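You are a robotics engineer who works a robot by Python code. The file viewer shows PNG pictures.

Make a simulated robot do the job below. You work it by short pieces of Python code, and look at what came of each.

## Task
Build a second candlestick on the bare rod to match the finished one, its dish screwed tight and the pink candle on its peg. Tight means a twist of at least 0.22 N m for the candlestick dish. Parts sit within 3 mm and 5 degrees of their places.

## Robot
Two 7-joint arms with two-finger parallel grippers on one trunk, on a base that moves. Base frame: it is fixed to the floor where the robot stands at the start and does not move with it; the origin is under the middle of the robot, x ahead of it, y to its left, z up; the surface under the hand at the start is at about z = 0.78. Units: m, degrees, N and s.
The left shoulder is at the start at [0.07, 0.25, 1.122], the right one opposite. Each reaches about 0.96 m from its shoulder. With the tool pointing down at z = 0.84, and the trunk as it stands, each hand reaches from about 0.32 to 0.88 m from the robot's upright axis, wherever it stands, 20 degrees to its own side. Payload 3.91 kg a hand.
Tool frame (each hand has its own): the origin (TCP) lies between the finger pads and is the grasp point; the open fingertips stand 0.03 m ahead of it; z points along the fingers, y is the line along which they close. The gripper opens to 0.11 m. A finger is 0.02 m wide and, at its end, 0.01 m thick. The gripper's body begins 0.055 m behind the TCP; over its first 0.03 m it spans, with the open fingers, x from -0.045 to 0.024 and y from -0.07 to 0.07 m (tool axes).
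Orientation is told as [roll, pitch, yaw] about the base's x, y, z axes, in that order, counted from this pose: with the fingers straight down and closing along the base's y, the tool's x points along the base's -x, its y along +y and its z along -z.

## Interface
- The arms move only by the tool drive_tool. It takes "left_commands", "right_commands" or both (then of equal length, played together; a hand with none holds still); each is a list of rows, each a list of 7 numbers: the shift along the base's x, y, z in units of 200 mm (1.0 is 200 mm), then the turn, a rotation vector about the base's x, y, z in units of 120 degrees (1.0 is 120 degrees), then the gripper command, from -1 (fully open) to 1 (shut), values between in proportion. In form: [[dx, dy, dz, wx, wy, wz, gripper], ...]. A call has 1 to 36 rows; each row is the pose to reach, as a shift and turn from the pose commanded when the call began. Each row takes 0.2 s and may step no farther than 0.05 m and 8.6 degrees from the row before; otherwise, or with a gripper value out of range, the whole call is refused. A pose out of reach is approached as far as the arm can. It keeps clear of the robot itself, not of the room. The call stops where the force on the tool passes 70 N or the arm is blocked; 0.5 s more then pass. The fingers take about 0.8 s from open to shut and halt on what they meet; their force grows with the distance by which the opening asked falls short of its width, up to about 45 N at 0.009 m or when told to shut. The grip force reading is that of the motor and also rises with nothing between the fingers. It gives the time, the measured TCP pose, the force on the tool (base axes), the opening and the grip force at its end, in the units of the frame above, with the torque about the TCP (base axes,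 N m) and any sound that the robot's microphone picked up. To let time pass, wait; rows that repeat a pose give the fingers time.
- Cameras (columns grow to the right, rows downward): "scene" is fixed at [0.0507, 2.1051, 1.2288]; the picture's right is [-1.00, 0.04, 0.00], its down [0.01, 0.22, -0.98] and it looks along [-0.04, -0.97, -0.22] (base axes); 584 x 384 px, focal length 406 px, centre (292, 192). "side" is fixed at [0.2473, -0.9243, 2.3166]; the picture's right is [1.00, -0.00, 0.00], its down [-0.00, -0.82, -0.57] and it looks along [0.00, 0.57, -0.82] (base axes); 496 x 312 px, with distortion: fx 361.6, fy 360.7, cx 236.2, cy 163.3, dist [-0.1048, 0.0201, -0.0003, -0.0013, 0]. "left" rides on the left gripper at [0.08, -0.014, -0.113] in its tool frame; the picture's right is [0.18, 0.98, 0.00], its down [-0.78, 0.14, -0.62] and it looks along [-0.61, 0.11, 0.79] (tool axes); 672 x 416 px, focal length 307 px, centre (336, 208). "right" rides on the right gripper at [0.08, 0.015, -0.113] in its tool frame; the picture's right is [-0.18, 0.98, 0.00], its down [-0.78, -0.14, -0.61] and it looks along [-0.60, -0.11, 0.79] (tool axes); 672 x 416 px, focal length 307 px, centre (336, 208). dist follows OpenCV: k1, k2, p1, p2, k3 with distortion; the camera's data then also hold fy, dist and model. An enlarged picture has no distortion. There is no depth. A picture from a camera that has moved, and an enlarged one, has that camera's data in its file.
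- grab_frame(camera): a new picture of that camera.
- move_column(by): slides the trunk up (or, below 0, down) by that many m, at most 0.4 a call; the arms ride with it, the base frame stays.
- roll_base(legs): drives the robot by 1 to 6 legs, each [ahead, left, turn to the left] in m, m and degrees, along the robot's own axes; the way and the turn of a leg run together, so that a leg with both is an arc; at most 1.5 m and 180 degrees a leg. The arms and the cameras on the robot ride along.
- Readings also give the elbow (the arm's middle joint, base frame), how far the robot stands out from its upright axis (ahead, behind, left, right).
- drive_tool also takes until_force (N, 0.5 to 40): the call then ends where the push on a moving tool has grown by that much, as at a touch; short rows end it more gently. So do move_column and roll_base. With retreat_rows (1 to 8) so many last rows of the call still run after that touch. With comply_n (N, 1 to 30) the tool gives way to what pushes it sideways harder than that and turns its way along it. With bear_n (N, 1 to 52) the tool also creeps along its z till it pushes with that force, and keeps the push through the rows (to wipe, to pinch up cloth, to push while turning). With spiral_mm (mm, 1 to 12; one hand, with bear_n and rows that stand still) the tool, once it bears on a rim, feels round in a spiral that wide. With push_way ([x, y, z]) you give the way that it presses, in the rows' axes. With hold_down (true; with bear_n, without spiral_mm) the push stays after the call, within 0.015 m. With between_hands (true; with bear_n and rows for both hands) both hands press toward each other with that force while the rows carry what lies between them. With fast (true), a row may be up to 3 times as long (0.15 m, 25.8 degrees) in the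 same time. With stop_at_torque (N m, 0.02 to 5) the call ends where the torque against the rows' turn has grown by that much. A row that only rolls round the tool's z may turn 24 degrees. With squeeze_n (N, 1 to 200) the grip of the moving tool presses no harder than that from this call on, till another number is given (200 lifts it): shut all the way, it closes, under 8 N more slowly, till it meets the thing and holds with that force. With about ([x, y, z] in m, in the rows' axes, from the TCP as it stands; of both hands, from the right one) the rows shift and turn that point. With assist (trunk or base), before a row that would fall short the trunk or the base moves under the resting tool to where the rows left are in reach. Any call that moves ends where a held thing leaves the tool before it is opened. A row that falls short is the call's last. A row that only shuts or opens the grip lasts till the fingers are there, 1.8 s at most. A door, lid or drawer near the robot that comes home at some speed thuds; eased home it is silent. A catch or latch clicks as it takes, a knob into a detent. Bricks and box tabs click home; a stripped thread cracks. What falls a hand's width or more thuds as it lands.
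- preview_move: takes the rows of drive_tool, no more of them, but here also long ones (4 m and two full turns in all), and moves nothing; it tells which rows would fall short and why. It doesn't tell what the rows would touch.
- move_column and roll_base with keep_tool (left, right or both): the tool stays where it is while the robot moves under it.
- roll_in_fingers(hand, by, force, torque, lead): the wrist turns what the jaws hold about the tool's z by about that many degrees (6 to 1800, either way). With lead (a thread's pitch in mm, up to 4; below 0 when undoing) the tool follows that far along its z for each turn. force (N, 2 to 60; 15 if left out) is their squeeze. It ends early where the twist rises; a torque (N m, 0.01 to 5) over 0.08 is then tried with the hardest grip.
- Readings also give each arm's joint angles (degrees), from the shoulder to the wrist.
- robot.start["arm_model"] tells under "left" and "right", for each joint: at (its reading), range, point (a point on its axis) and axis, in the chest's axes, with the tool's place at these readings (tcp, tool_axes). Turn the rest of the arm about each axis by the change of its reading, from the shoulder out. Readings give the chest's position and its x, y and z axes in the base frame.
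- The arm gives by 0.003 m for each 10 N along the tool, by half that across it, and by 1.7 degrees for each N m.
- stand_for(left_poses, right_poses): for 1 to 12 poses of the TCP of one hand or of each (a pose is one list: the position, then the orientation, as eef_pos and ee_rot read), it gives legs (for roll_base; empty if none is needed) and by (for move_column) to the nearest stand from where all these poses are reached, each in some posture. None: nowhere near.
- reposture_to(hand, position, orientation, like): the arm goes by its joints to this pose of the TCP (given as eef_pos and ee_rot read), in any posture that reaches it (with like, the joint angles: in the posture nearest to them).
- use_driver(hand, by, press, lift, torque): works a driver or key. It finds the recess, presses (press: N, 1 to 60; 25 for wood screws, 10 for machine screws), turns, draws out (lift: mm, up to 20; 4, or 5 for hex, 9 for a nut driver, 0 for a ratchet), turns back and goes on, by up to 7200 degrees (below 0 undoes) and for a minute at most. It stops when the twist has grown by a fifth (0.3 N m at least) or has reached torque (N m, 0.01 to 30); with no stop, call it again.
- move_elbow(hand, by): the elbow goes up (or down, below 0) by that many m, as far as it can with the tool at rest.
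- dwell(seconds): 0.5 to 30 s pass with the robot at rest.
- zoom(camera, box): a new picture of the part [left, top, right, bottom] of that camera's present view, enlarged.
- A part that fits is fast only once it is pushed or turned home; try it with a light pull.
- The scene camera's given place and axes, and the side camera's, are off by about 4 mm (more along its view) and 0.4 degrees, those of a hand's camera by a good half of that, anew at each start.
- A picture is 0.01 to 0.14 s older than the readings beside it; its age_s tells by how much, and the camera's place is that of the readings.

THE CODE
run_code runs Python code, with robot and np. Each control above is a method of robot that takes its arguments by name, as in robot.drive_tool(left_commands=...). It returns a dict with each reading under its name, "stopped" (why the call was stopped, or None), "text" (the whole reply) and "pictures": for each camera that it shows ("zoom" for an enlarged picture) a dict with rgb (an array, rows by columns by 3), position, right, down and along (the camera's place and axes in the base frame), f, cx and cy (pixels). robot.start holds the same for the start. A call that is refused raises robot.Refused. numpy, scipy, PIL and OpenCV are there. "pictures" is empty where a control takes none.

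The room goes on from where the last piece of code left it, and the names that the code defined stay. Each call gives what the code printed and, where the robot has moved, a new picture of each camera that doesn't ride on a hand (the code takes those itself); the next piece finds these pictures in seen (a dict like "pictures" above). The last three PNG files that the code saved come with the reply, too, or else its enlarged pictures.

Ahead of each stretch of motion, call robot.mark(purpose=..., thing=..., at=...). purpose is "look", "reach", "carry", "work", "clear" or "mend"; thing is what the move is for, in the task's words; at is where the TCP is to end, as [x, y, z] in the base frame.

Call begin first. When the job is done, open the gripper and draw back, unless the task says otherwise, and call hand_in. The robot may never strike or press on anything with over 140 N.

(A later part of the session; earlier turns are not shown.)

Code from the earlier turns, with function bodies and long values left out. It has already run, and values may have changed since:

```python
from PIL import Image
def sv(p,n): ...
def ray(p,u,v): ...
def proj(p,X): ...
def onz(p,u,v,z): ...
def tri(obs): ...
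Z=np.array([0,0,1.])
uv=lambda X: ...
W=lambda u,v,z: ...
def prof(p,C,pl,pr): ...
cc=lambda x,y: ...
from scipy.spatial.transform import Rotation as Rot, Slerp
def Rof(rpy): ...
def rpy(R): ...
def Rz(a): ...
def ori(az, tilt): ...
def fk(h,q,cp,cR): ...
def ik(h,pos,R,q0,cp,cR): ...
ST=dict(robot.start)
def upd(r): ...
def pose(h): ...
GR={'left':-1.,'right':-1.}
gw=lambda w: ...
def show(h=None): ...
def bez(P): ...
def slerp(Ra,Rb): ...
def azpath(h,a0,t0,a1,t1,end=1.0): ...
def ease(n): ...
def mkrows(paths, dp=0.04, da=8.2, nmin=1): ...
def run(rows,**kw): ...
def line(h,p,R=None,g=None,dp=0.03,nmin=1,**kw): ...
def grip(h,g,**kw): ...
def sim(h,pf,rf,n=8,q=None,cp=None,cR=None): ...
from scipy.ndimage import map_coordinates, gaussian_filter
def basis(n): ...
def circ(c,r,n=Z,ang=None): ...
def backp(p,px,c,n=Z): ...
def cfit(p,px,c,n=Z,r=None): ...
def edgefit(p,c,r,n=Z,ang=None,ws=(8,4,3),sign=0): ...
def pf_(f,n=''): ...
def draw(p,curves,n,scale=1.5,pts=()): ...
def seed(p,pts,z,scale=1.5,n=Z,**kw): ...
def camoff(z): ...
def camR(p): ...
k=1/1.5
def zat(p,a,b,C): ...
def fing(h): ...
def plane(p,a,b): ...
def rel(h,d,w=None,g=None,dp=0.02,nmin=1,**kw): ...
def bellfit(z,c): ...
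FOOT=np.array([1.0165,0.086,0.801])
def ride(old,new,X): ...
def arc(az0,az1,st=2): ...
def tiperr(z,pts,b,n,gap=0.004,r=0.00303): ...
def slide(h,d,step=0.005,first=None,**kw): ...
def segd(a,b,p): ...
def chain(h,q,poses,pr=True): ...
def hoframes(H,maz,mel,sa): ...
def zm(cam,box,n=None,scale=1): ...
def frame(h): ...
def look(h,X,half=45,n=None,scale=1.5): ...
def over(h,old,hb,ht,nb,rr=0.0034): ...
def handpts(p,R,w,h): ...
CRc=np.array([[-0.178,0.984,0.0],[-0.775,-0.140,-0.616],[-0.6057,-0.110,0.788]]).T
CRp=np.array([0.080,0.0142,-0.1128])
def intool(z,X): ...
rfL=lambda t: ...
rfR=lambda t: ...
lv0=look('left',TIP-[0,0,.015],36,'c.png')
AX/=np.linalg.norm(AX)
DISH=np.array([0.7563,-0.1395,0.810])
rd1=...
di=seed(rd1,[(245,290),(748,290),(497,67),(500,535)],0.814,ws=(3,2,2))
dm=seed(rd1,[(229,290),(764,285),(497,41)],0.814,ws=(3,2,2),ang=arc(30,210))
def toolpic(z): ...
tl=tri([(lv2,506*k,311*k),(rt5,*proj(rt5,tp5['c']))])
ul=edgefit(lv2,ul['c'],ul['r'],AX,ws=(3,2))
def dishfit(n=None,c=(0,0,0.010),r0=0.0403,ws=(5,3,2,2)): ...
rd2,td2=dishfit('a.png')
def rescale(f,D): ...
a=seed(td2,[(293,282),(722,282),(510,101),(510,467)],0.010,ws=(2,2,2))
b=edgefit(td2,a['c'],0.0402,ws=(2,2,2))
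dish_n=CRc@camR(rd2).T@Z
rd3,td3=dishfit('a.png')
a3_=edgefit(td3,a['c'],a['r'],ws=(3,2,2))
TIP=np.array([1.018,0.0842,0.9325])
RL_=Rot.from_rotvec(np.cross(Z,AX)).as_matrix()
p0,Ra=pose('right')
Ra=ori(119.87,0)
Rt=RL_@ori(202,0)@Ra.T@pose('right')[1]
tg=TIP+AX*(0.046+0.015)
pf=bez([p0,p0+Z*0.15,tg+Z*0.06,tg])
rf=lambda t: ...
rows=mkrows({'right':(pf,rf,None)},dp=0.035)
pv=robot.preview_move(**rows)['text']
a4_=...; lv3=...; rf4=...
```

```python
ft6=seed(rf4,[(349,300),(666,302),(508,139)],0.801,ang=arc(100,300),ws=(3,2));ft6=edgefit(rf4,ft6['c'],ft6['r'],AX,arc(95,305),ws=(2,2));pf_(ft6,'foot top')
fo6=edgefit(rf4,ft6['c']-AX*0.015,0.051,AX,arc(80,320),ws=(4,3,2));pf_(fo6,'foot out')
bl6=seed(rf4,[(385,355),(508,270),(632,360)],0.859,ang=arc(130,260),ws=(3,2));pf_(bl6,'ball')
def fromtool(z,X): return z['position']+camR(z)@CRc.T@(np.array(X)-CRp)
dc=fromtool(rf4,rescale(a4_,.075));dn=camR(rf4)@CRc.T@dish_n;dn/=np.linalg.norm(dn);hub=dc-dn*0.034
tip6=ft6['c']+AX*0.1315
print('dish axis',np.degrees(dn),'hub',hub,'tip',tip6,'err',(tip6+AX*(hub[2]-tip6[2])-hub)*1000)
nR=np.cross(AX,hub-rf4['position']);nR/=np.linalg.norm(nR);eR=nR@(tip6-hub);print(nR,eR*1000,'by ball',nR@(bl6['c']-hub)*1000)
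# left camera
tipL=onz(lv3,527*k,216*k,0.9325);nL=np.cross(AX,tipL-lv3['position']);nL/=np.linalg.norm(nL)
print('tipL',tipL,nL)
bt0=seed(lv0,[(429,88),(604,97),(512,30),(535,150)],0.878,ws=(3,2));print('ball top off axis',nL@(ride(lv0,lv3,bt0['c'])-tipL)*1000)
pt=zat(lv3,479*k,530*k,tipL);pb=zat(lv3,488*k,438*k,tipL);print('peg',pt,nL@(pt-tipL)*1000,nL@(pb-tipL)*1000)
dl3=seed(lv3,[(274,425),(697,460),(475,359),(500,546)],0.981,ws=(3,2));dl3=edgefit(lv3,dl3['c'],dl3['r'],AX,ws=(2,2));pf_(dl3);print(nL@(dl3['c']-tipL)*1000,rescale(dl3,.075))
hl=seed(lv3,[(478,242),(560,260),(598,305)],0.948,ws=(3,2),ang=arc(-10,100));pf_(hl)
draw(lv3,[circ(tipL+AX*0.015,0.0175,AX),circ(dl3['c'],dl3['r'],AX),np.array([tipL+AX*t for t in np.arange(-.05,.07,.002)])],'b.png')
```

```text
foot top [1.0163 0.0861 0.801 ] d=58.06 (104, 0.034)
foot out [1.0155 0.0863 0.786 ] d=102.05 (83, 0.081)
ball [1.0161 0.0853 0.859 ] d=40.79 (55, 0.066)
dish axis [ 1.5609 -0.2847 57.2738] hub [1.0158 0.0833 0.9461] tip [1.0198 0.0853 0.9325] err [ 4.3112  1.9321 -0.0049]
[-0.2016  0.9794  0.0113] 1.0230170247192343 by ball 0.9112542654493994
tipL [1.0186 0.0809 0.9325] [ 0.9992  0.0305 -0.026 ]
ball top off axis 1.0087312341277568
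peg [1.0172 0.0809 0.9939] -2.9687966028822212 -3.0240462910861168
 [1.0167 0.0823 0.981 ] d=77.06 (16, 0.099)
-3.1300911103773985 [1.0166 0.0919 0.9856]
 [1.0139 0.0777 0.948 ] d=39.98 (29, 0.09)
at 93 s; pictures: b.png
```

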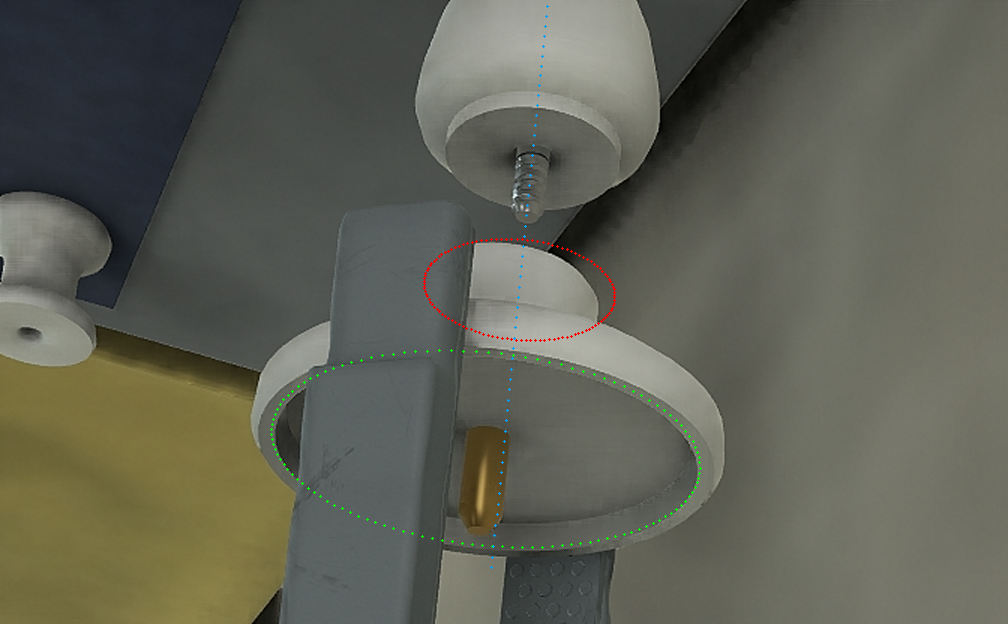

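```python
e=np.linalg.solve(np.array([nL,nR,AX]),[0.0030,0.0010,0]);print(e)
r=rel('right',e-AX*0.011,dp=0.006);show('right')
def dishcheck():
    z=look('right',FOOT,62,'a.png')
    f=edgefit(z,ft6['c'],0.051,AX,arc(80,320),ws=()) if False else None
    o=edgefit(z,fo6['c'],0.051,AX,arc(85,315),ws=(10,4,2));t=edgefit(z,o['c']+ft6['c']-fo6['c'],ft6['r'],AX,arc(100,300),ws=(2,2));pf_(t)
    dc=fromtool(z,rescale(a4_,.075));dn=camR(z)@CRc.T@dish_n;dn/=np.linalg.norm(dn);hub=dc-dn*0.034
    n=np.cross(AX,hub-z['position']);n/=np.linalg.norm(n);print('axis',np.degrees(dn),hub,'right err',n@(t['c']-hub)*1000)
    return n,n@(t['c']-hub)
nR,eR=dishcheck()
lv4=look('left',TIP+[0,0,.022],45)
u3_=edgefit(lv3,ul['c']+(tipL-tl[0]),ul['r'],AX,arc(0,180),ws=(4,2,2));pf_(u3_)
u4_=edgefit(lv4,ride(lv3,lv4,u3_['c']),u3_['r'],AX,arc(0,180),ws=(4,2,2));pf_(u4_)
tipL4=tipL+u4_['c']-u3_['c']
draw(lv4,[circ(tipL4+AX*0.004,0.0175,AX),circ(u4_['c'],u4_['r'],AX),np.array([tipL4+AX*t for t in np.arange(-.05,.07,.002)])],'b.png')
```

```text
[ 0.003   0.0016 -0.0001]
right [1.0198 0.0852 0.9808] uv [0.9516 0.3763 0.9808] [0.7, 1.3, 21.7] F [0.4, 0.2, 0.2] T [-0.02, -0.02, 0.04] w 0.083 26.7 
  q [80.0, 16.2, -113.7, 76.1, -92.4, 62.8, -156.1] elbow uv [0.7881 0.0953 1.3486]
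stopped None t 93.9 chest [0.4508, 0.3205, 1.4227]
 [1.0156 0.086  0.801 ] d=58.03 (100, 0.035)
axis [ 1.4882 -0.2092 57.2761] [1.0184 0.0854 0.9345] right err -0.3031479099735161
 [1.0183 0.0802 0.921 ] d=32.29 (86, 0.057)
 [1.0183 0.0803 0.921 ] d=32.34 (71, 0.043)
at 94 s; pictures: scene, side, a.png, b.png
```

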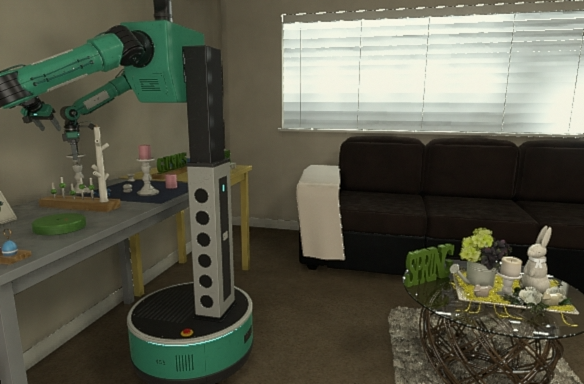

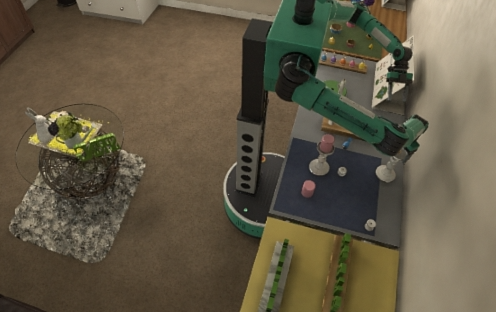

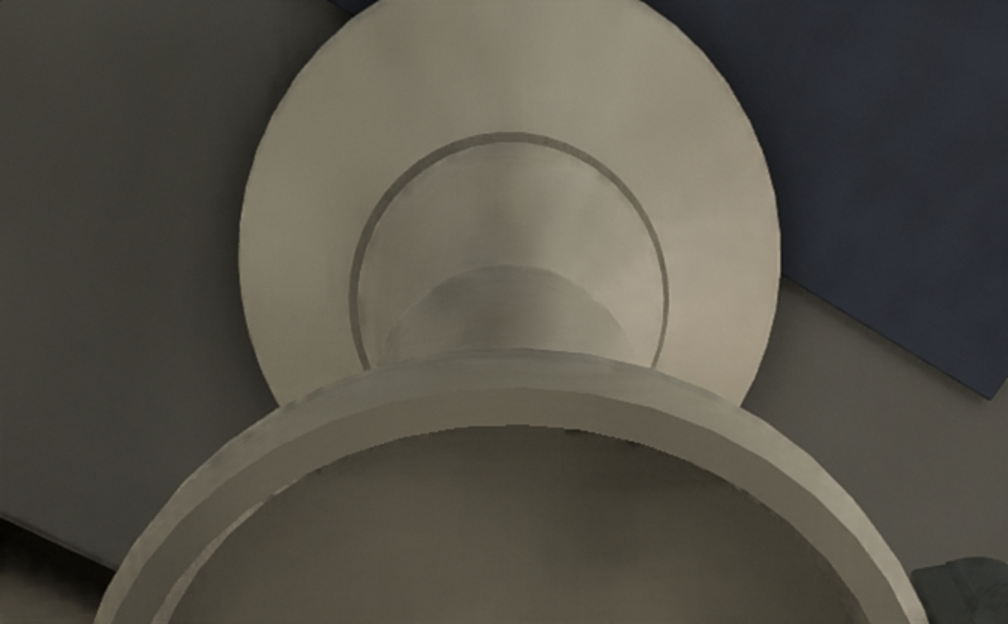

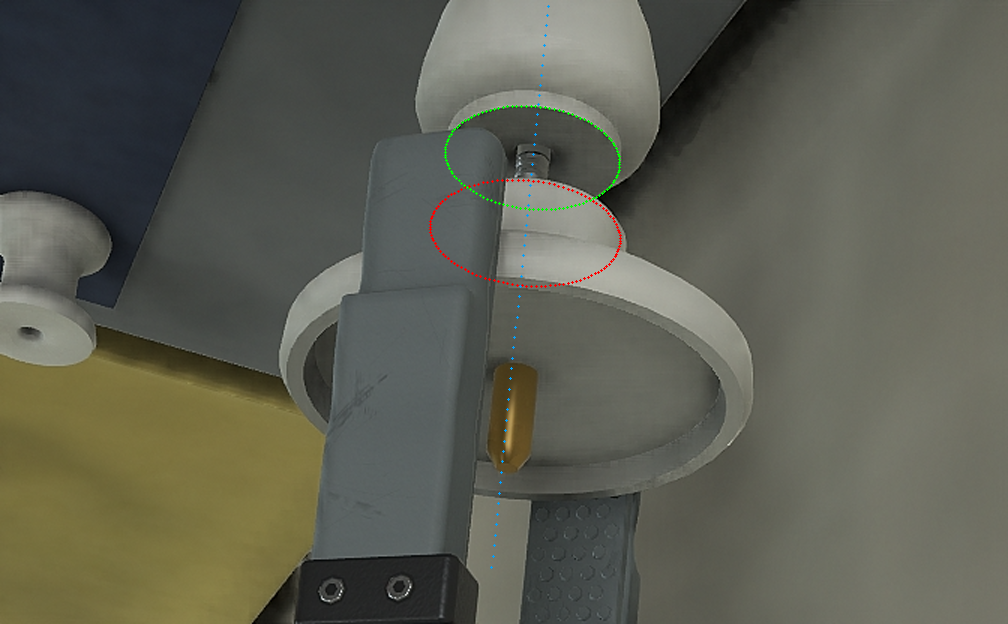

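```python
e=np.linalg.solve(np.array([nL,nR,AX]),[-0.0007,-0.0002,0]);print(e)
r=slide('right',-AX*0.017,step=0.0015,first=e,until_force=4);show('right');print(r['text'].split('\n')[0], [l for l in r['text'].split('\n') if 'sound' in l])
nR,eR=dishcheck()
def leftview(n='b.png'):
    z=look('left',TIP+[0,0,.005],50);t=ride(lv4,z,tipL4)
    draw(z,[circ(ride(lv4,z,u4_['c']),u4_['r'],AX,arc(0,360,8)),np.array([t+AX*s for s in np.arange(-.05,.07,.005)])],n);return z
lv5=leftview()
sc0=look('scene',TIP,16,'c.png',2)
```

```text
[-0.0007 -0.0003  0.    ]
right [1.0184 0.0847 0.9709] uv [0.9505 0.3754 0.9709] [0.9, 1.2, 21.8] F [0.8, -1.1, 0.3] T [0.05, -0.01, -0.02] w 0.083 26.9 
  q [79.1, 16.1, -114.0, 75.4, -92.8, 62.0, -156.4] elbow uv [0.7855 0.0962 1.3441]
stopped stopped in row 9 (right hand): the force on the tool changed by as much as was asked; the commanded pose now lies on the row's line, as far along as the tool got t 96.2 chest [0.4508, 0.3203, 1.4226]
time: 96.2 []
 [1.0156 0.0863 0.801 ] d=58.18 (98, 0.027)
axis [ 1.5266 -0.3003 57.2747] [1.0171 0.0849 0.9249] right err 0.3331893028169868
at 96 s; pictures: scene, side, a.png, b.png, c.png
```

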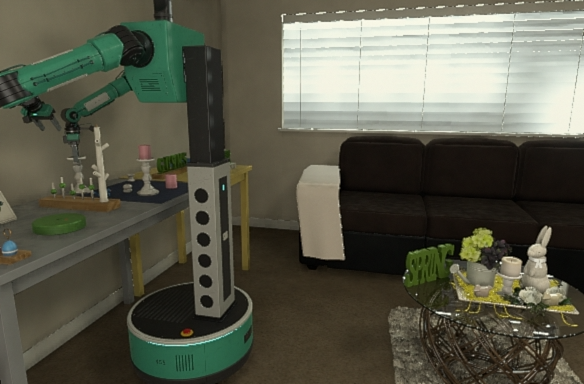

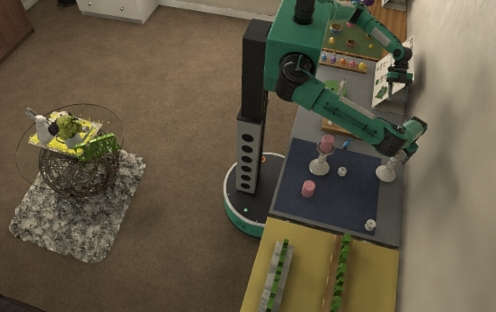

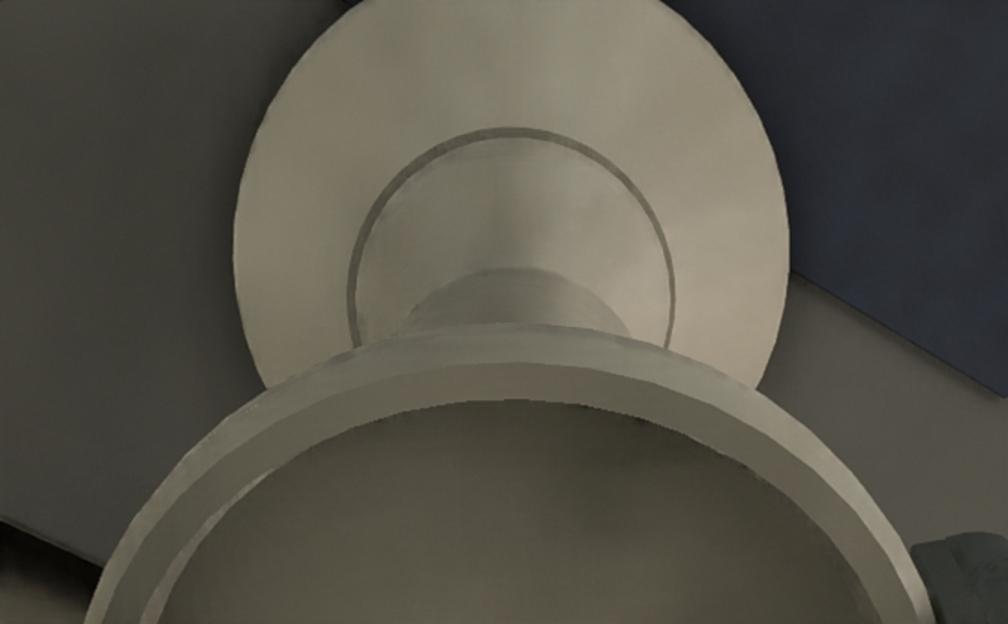

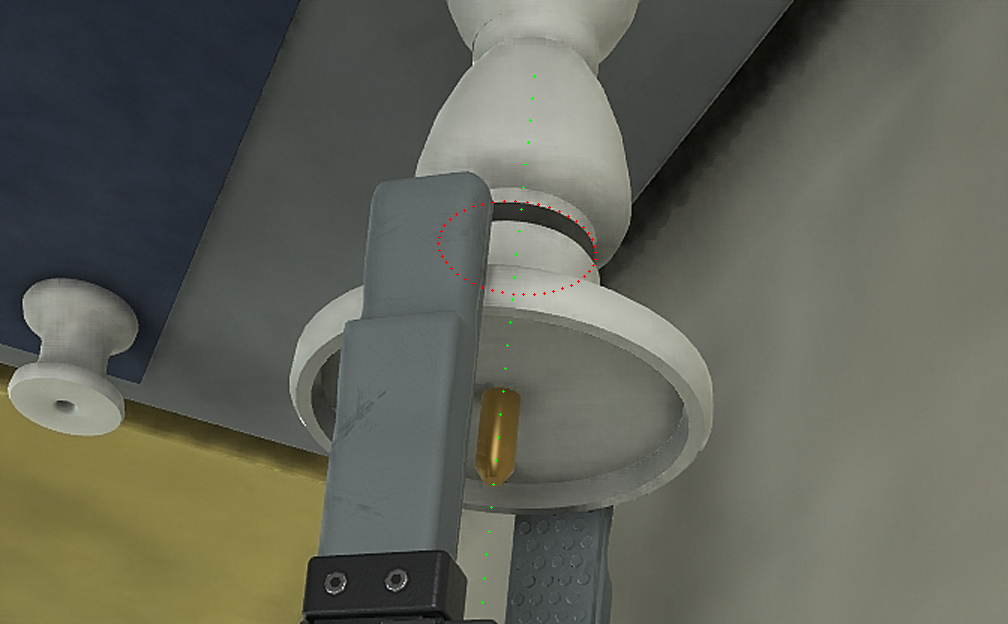

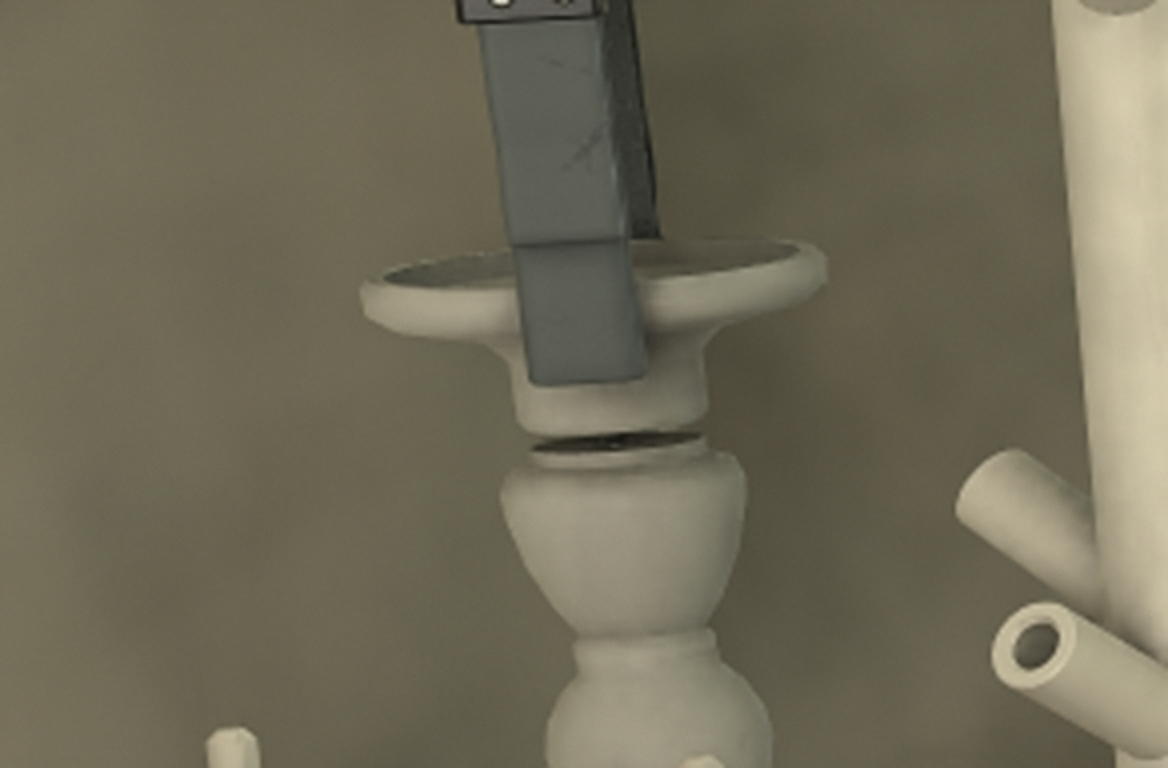

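```python
def turnrows(deg,step=18,g=None,a0=0,lift=0):
    n=1
    while np.abs(np.diff(np.r_[0,ease(n)])*deg).max()>step: n+=1
    return [[*map(float,AX*lift*s/0.2),*map(float,-AX*(a0+deg*s)/120),GR['right'] if g is None else g] for s in ease(n)]
def extra(r): print([l for l in r['text'].split('\n') if not l.startswith(('left_','right_','chest','trunk','robot x','stands','time'))])
def gap():
    z=look('left',TIP-[0,0,.008],30);c=ride(lv4,z,u4_['c']);v=z['position']-c;v-=AX*(v@AX);v/=np.linalg.norm(v)
    G=gaussian_filter(z['rgb'].astype(float).mean(2),0.7);out=[]
    for a in(-30,0,30):
        t=np.arange(-0.003,0.008,0.00005);P=proj(z,c+Rz(a)@v*0.016+np.outer(t,AX));I=map_coordinates(G,[P[:,1]-.5,P[:,0]-.5],order=1)
        dk=t[I<(I.max()+I.min())/2];out.append((round(float(dk.min())*1000,2),round(float(dk.max()-dk.min())*1000,2),int(I.max()-I.min())))
    print('gap',out);return z
g0=gap()
robot.mark(purpose='work',thing='candlestick dish',at=list(map(float,pose('right')[0]-AX*0.004)))
r=run({'right_commands':turnrows(160,16)},bear_n=5,stop_at_torque=0.15);show('right');extra(r)
g1_=gap();lv6=leftview();sc1=look('scene',TIP,16,'c.png',2);sv(frame('right'),'a.png')
```

```text
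gap [(-0.05, 3.95, 111), (0.05, 4.0, 116), (1.75, 6.2, 7)]
right [1.0188 0.0846 0.9699] uv [0.9509 0.3755 0.9699] [-1.2, -1.0, -137.9] F [-2.0, -0.3, 3.3] T [0.0, -0.01, 0.04] w 0.083 27.4 
  q [75.8, 17.1, -108.4, 75.1, -97.1, 65.8, 2.9] elbow uv [0.7759 0.0882 1.3189]
stopped None t 99.0 chest [0.4503, 0.3214, 1.4231]
["right joints allow a turn about the tool's z of: [170.0, -170.0]"]
gap [(-1.5, 3.5, 102), (-1.1, 3.6, 108), (-0.8, 3.6, 100)]
at 99 s; pictures: scene, side, b.png, c.png, a.png
```

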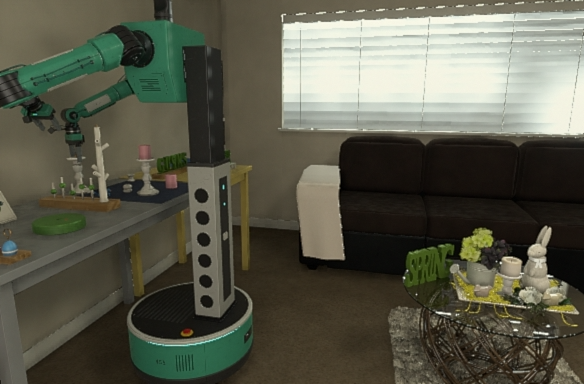

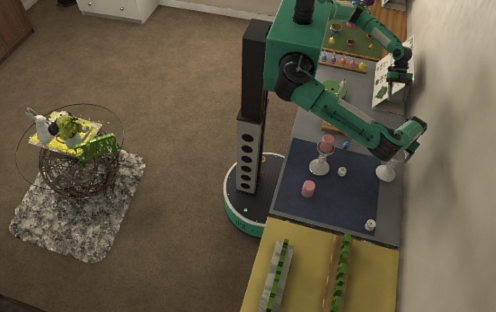

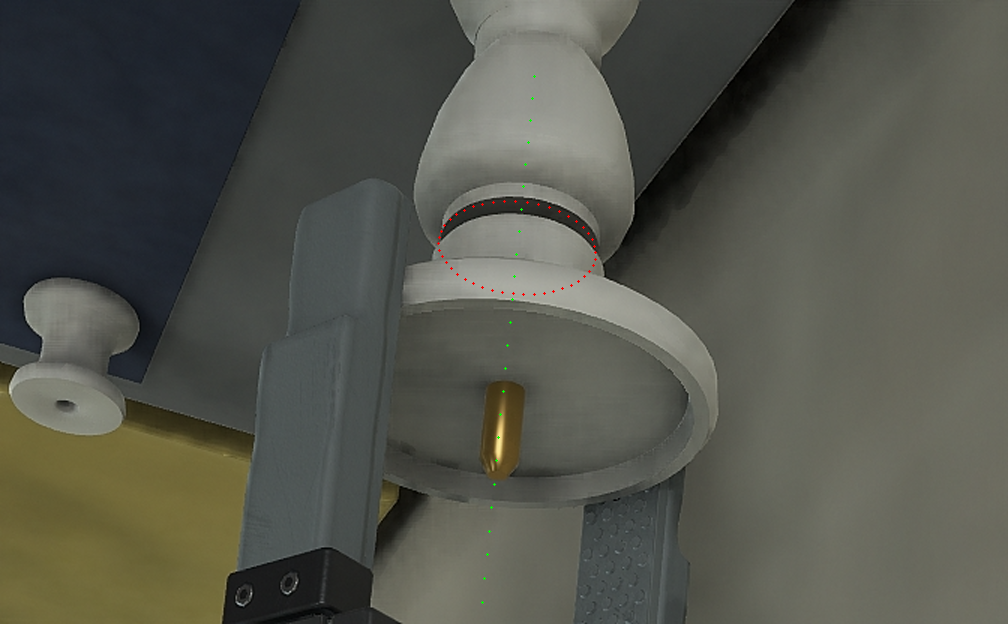

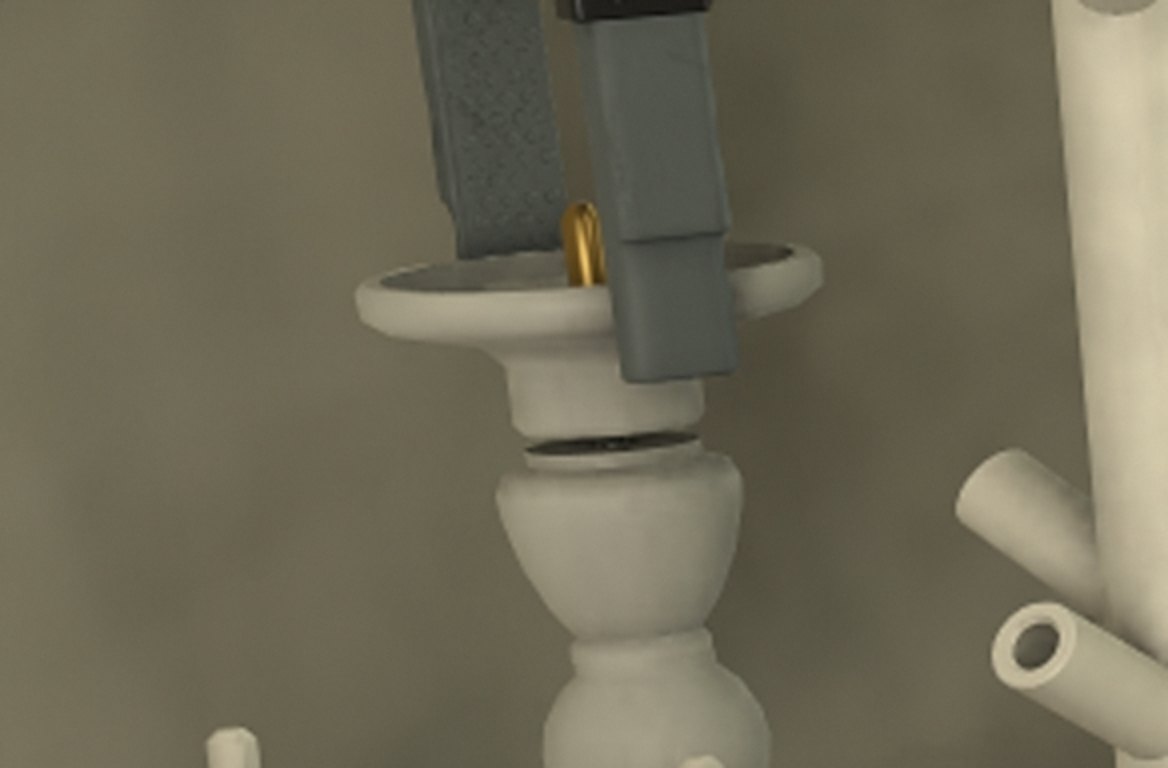

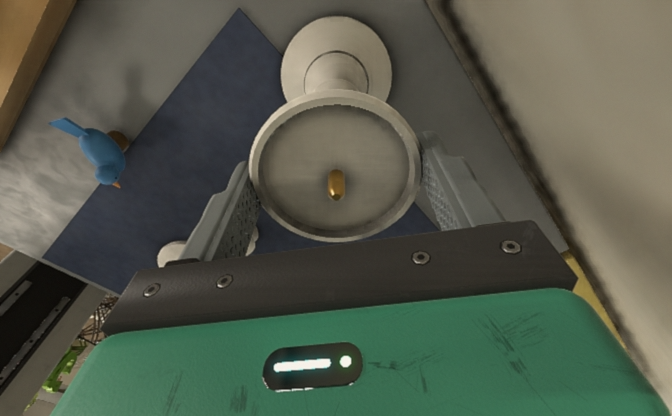

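```python
OPEN=gw(0.097)
def back(deg,lift=0.0008):
    r=grip('right',OPEN)
    r=run({'right_commands':turnrows(-deg,23,lift=lift)});return r
DC=rescale(a4_,.075)
def dishpos(n=None):
    global DC
    z,t=dishfit();best=None
    for dx in(-.002,0,.002):
        f=edgefit(t,DC+[dx,0,0],0.0375,ws=(4,3,2,2))
        if best is None or f['q'][0]-abs(f['r']-0.0375)*2e4>best['q'][0]-abs(best['r']-0.0375)*2e4: best=f
    c=rescale(best,.075);print('dish in tool',(c*1000).round(1),best['q'])
    if n: draw(t,[circ(best['c'],best['r'])],n)
    return c
dishpos()
r=back(167);show('right');extra(r)
c=dishpos('a.png');gap();leftview()
def polar(z,c):
    ang=np.arange(0,360,0.5);G=z['rgb'].astype(float).mean(2);rows=[]
    for rr in np.linspace(0.032,0.049,40):
        P=proj(z,circ(c-AX*0.015*(rr-0.029)/0.022,rr,AX,ang));rows.append(map_coordinates(G,[P[:,1]-.5,P[:,0]-.5],order=1,mode='nearest'))
    A=np.log(np.array(rows)+1);return gaussian_filter(A,2,mode='wrap')-gaussian_filter(A,(2,25),mode='wrap')
def footview():
    z=look('right',FOOT-Z*0.015,66)
    o=edgefit(z,fo6['c'],0.051,AX,arc(90,315),ws=(10,4,2));t=edgefit(z,o['c']+ft6['c']-fo6['c'],ft6['r'],AX,arc(105,300),ws=(2,2));pf_(t,'foot');return z,t
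zf,tf_=footview();P0=polar(rf4,ft6['c']);P1=polar(zf,tf_['c'])
def rotof(P0,P1):
    s=slice(230,590);cs=[np.corrcoef(P0[3:28,s].ravel(),np.roll(P1,-j,1)[3:28,s].ravel())[0,1] for j in range(-60,61)];j=int(np.argmax(cs));print('foot turned',(j-60)/2,'corr',round(cs[j],2))
rotof(P0,P1)
Image.fromarray(np.clip(128+np.r_[P0,P1][:,180:640]*2500,0,255).astype('uint8')).resize((1380,480)).save('c.png')
```

```text
dish in tool [-0.2 -0.2 12.2] (105, 0.053)
right [1.0186 0.0839 0.9701] uv [0.9509 0.3747 0.9701] [0.8, 1.2, 28.9] F [-0.4, 0.8, 0.6] T [0.04, -0.02, 0.0] w 0.0972 0.0 
  q [77.9, 16.4, -112.3, 75.2, -94.4, 63.1, -163.6] elbow uv [0.7831 0.0956 1.3347]
stopped None t 102.2 chest [0.4513, 0.3204, 1.4245]
["right joints allow a turn about the tool's z of: [340.0, 0.0]"]
dish in tool [-1.1  0.6 11.4] (106, 0.087)
gap [(-1.1, 3.55, 119), (-0.9, 3.55, 121), (-0.85, 3.6, 113)]
foot [1.015  0.0873 0.801 ] d=58.01 (98, 0.028)
foot turned 0.0 corr 0.6
at 102 s; pictures: scene, side, a.png, b.png, c.png
```

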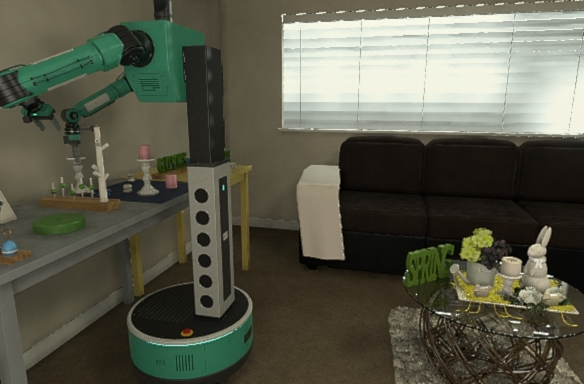

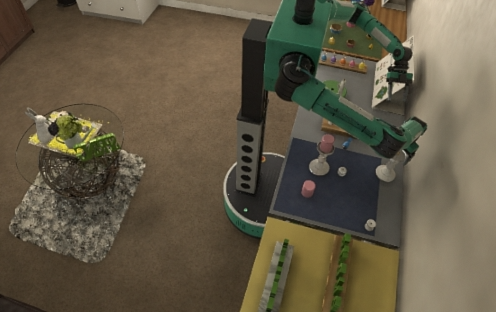

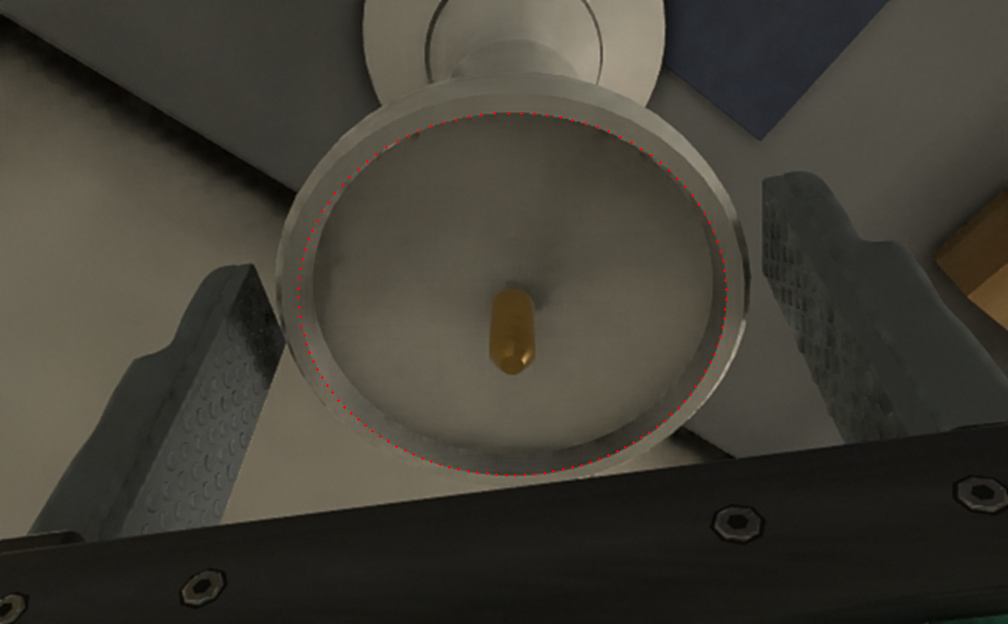

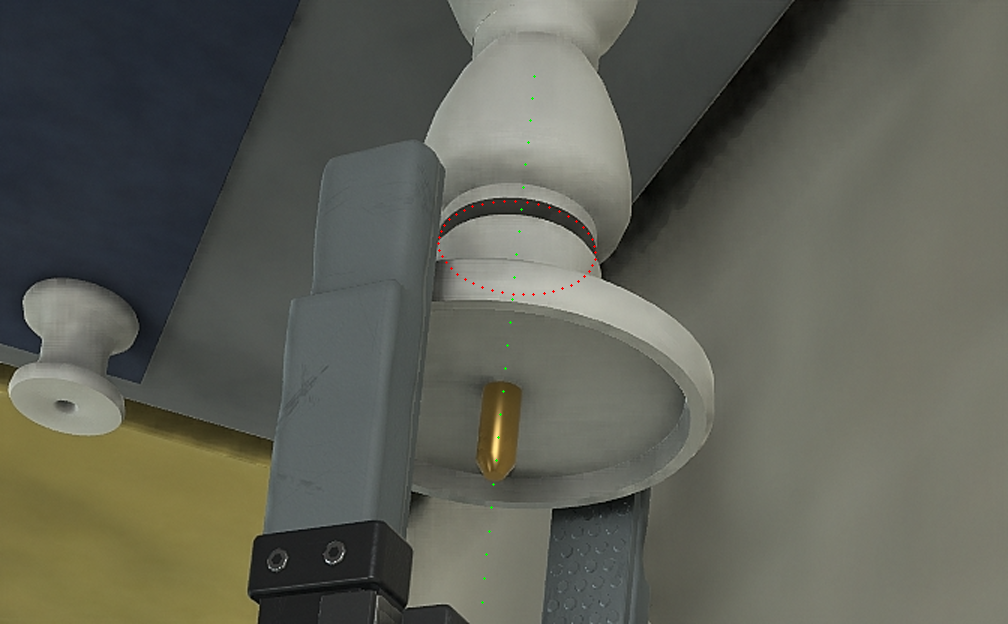

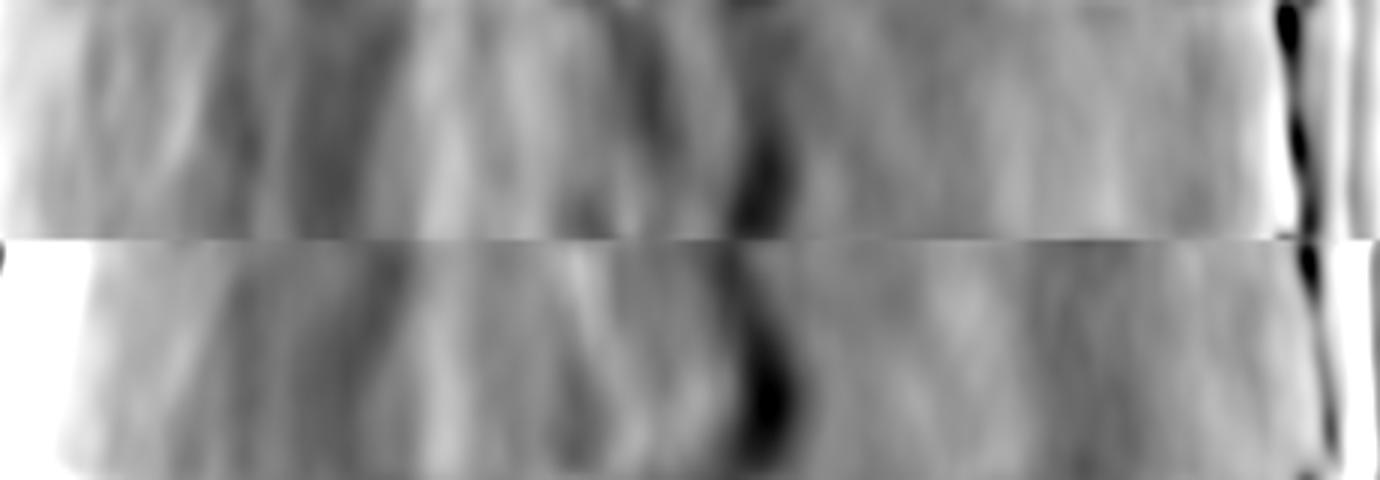

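```python
def close_on(c,sq=32):
    d=np.array([c[0],c[1]+0.0002,0])*0.7
    if np.linalg.norm(d)<0.0004: d*=0
    assert np.linalg.norm(d)<0.003
    d=pose('right')[1]@d
    return run({'right_commands':[[*map(float,d/0.2),0,0,0,1]]},squeeze_n=sq)
def azR(): 
    x=pose('right')[1][:,0];return np.degrees(np.arctan2(x[1],x[0]))%360
def brief(): print('az %.1f'%azR(),ST['right_eef_pos'],'F',ST['right_force'],'T',ST['right_wrist_torque'],'w',ST['right_grip_width'],'j7',ST['right_joint angles'][6],ST['stopped'])
for i in range(3):
    r=close_on(c);brief()
    r=run({'right_commands':turnrows(167,20)},bear_n=5,stop_at_torque=0.15);brief();extra(r);gap()
    if r['stopped']: break
    r=back(167,0.001);brief()
    if r['stopped']: break
    c=dishpos();zf,tf_=footview();rotof(P0,polar(zf,tf_['c']))
leftview();sc1=look('scene',TIP,16,'c.png',2)
```

```text
az 209.1 [1.0197, 0.0854, 0.9709] F [-1.3, 0.7, -0.1] T [0.05, 0.0, 0.0] w 0.0831 j7 -164.1 None
az 42.1 [1.0189, 0.0848, 0.9704] F [-2.1, 1.7, 4.8] T [0.09, 0.0, -0.02] w 0.0831 j7 2.1 None
["right joints allow a turn about the tool's z of: [170.0, -170.0]"]
gap [(-1.95, 3.1, 116), (-1.3, 3.1, 117), (-0.75, 3.05, 107)]
az 209.0 [1.0201, 0.0853, 0.9676] F [-0.7, 0.5, -0.7] T [-0.01, -0.02, -0.03] w 0.097 j7 -164.0 None
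dish in tool [-0.4  1.6 10.3] (108, 0.075)
foot [1.0157 0.0883 0.801 ] d=57.96 (98, 0.031)
foot turned 1.0 corr 0.61
az 209.0 [1.0205, 0.0861, 0.9685] F [-1.5, 0.8, 0.7] T [0.04, 0.01, 0.03] w 0.0833 j7 -164.0 None
az 42.1 [1.0209, 0.0871, 0.9695] F [0.0, 1.9, 3.3] T [0.12, 0.11, 0.02] w 0.0833 j7 1.9 None
["right joints allow a turn about the tool's z of: [170.0, -170.0]"]
gap [(-2.75, 2.6, 113), (-2.0, 2.7, 112), (-1.25, 2.6, 99)]
az 209.0 [1.0202, 0.0849, 0.9673] F [0.1, -0.1, -0.4] T [0.04, 0.02, -0.03] w 0.0973 j7 -164.0 None
dish in tool [-1.5  0.9  9.6] (101, 0.07)
foot [1.0169 0.0897 0.801 ] d=58.22 (98, 0.032)
foot turned 0.5 corr 0.62
az 209.0 [1.0202, 0.0869, 0.9669] F [0.3, -1.1, 0.3] T [-0.02, -0.08, 0.0] w 0.083 j7 -163.9 None
az 42.0 [1.0198, 0.0868, 0.9666] F [-2.1, -1.9, 4.6] T [-0.11, -0.04, -0.01] w 0.083 j7 1.8 None
["right joints allow a turn about the tool's z of: [170.0, -170.0]"]
gap [(-3.0, 1.3, 114), (-2.8, 2.25, 107), (-1.5, 2.1, 92)]
az 209.3 [1.0214, 0.0878, 0.9639] F [-0.3, 0.3, -0.4] T [-0.01, 0.02, 0.01] w 0.0969 j7 -164.3 None
dish in tool [ 0.4 -0.   7.8] (102, 0.074)
foot [1.0157 0.0883 0.801 ] d=58.26 (98, 0.033)
foot turned 1.0 corr 0.64
at 123 s; pictures: scene, side, b.png, c.png
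```

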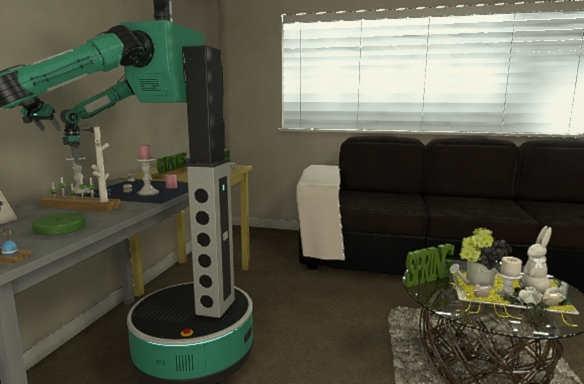

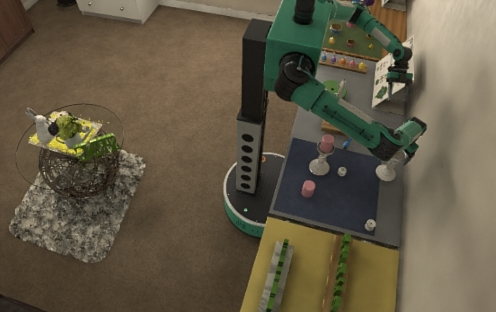

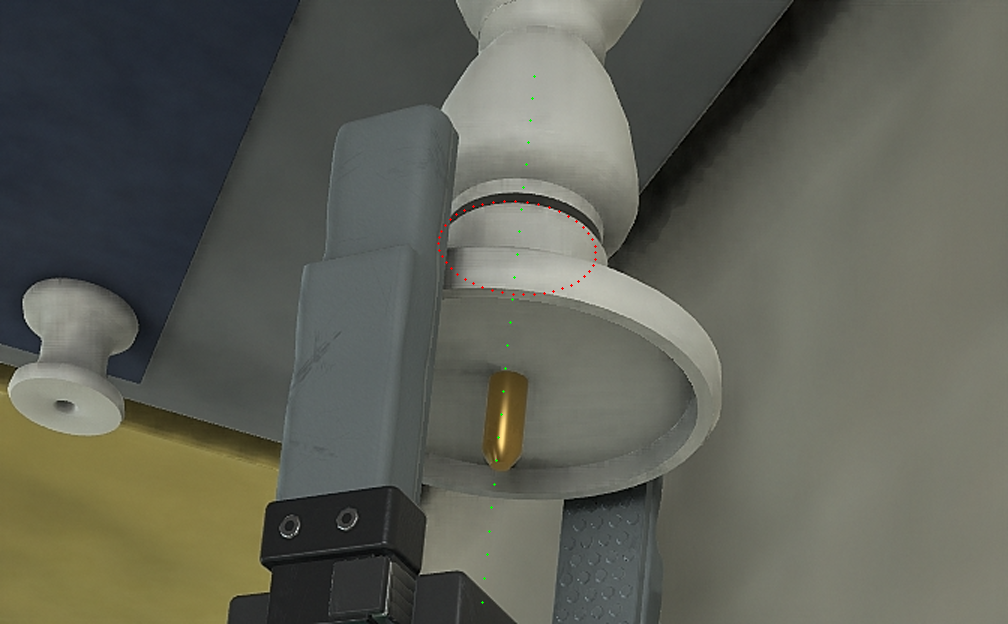

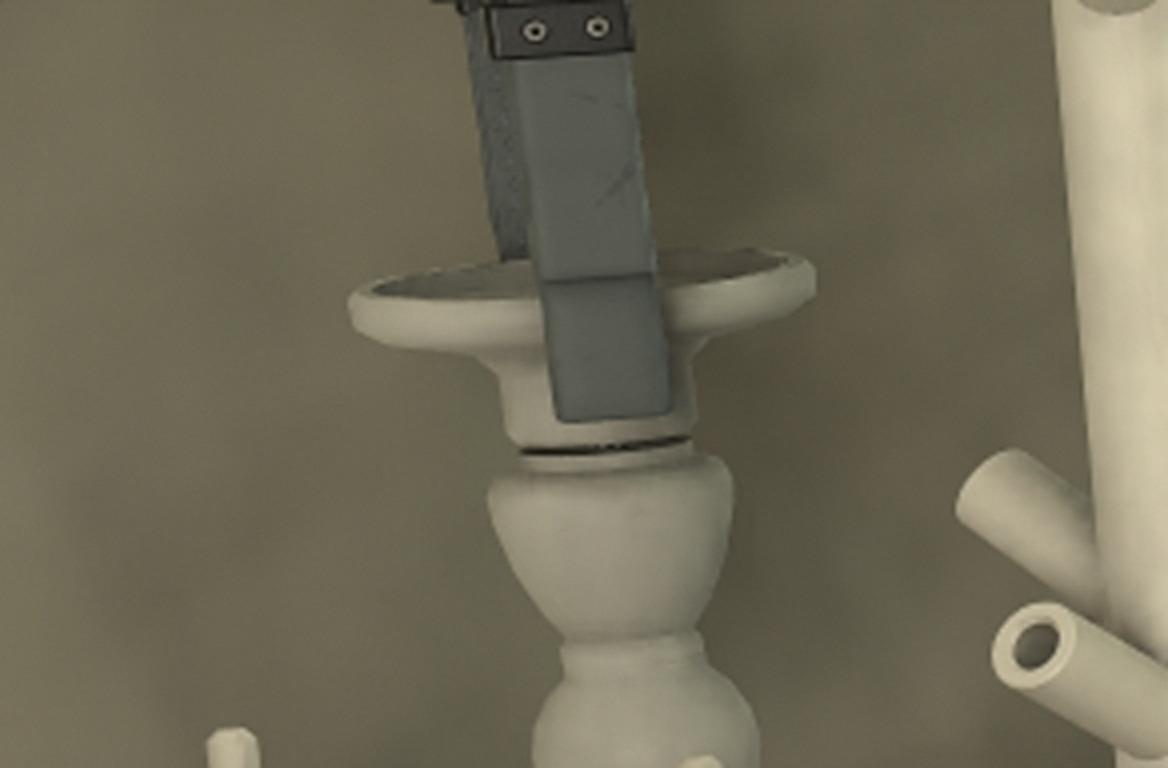

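```python
def gap(n=None):
    z=look('left',TIP-[0,0,.008],30,n);c=ride(lv4,z,u4_['c'])+[0.002,0.002,0];v=z['position']-c;v-=AX*(v@AX);v/=np.linalg.norm(v)
    G=gaussian_filter(z['rgb'].astype(float).mean(2),0.7);out=[]
    for a in(-30,-15,0):
        t=np.arange(-0.007,0.007,0.00005);P=proj(z,c+Rz(a)@v*0.016+np.outer(t,AX));I=map_coordinates(G,[P[:,1]-.5,P[:,0]-.5],order=1)
        dk=t[I<(I.max()+I.min())/2];out.append((round(float(dk.min())*1000,2),round(float(dk.max()-dk.min())*1000,2),int(I.max()-I.min())))
    print('gap',out);return z
for i in range(3):
    r=close_on(c*0.7);brief()
    r=run({'right_commands':turnrows(167,20)},bear_n=5,stop_at_torque=0.15);brief();gap()
    if r['stopped']: extra(r);break
    r=back(167,0.0022);brief()
    if r['stopped']: break
    c=dishpos();zf,tf_=footview();rotof(P0,polar(zf,tf_['c']))
gap('b.png');sc1=look('scene',TIP,16,'c.png',2)
```

```text
az 209.1 [1.0209, 0.0875, 0.964] F [-1.8, 0.7, -0.7] T [0.05, -0.05, -0.01] w 0.0838 j7 -164.2 None
az 42.1 [1.0201, 0.0885, 0.9638] F [-2.4, 0.1, 6.3] T [0.17, 0.19, 0.07] w 0.0838 j7 1.2 None
gap [(-2.55, 1.75, 107), (-6.15, 5.5, 105), (-6.0, 5.55, 104)]
az 209.3 [1.0193, 0.0876, 0.9635] F [0.4, -0.7, -1.1] T [0.04, 0.01, 0.0] w 0.0975 j7 -164.6 None
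dish in tool [-0.4  0.5 12.6] (39, 0.089)
foot [1.0174 0.0896 0.801 ] d=58.07 (98, 0.033)
foot turned 1.5 corr 0.57
az 208.9 [1.0192, 0.088, 0.9635] F [-0.6, -0.1, -0.5] T [0.15, 0.02, 0.0] w 0.0831 j7 -164.2 None
az 42.0 [1.0197, 0.089, 0.9631] F [1.9, 0.9, 2.5] T [-0.01, -0.06, 0.01] w 0.0831 j7 1.4 None
gap [(-1.35, 1.2, 108), (-5.75, 5.55, 109), (-5.8, 5.6, 104)]
az 209.4 [1.0189, 0.0893, 0.9634] F [-0.4, -0.5, 0.0] T [0.03, -0.03, 0.0] w 0.0975 j7 -164.2 None
dish in tool [-4.7 -2.  17.4] (94, 0.085)
foot [1.0183 0.0892 0.801 ] d=58.16 (98, 0.033)
foot turned 2.0 corr 0.58
az 208.9 [1.0218, 0.0889, 0.9625] F [-1.2, -0.7, 0.5] T [-0.26, -0.06, 0.03] w 0.0835 j7 -164.3 None
az 42.2 [1.0215, 0.0889, 0.9622] F [-2.0, -0.4, 4.7] T [0.13, 0.15, 0.03] w 0.0838 j7 0.5 None
gap [(-7.0, 4.4, 95), (-7.0, 4.95, 84), (-7.0, 5.4, 85)]
az 209.2 [1.0198, 0.0892, 0.9629] F [0.0, -0.6, 0.5] T [0.04, -0.02, -0.04] w 0.0979 j7 -164.7 None
dish in tool [ 0.5 -0.8 12.8] (36, 0.111)
foot [1.0177 0.0907 0.801 ] d=58.13 (98, 0.032)
foot turned 2.0 corr 0.56
gap [(-7.0, 5.1, 87), (-7.0, 5.45, 88), (-7.0, 5.8, 82)]
at 143 s; pictures: scene, side, b.png, c.png
```

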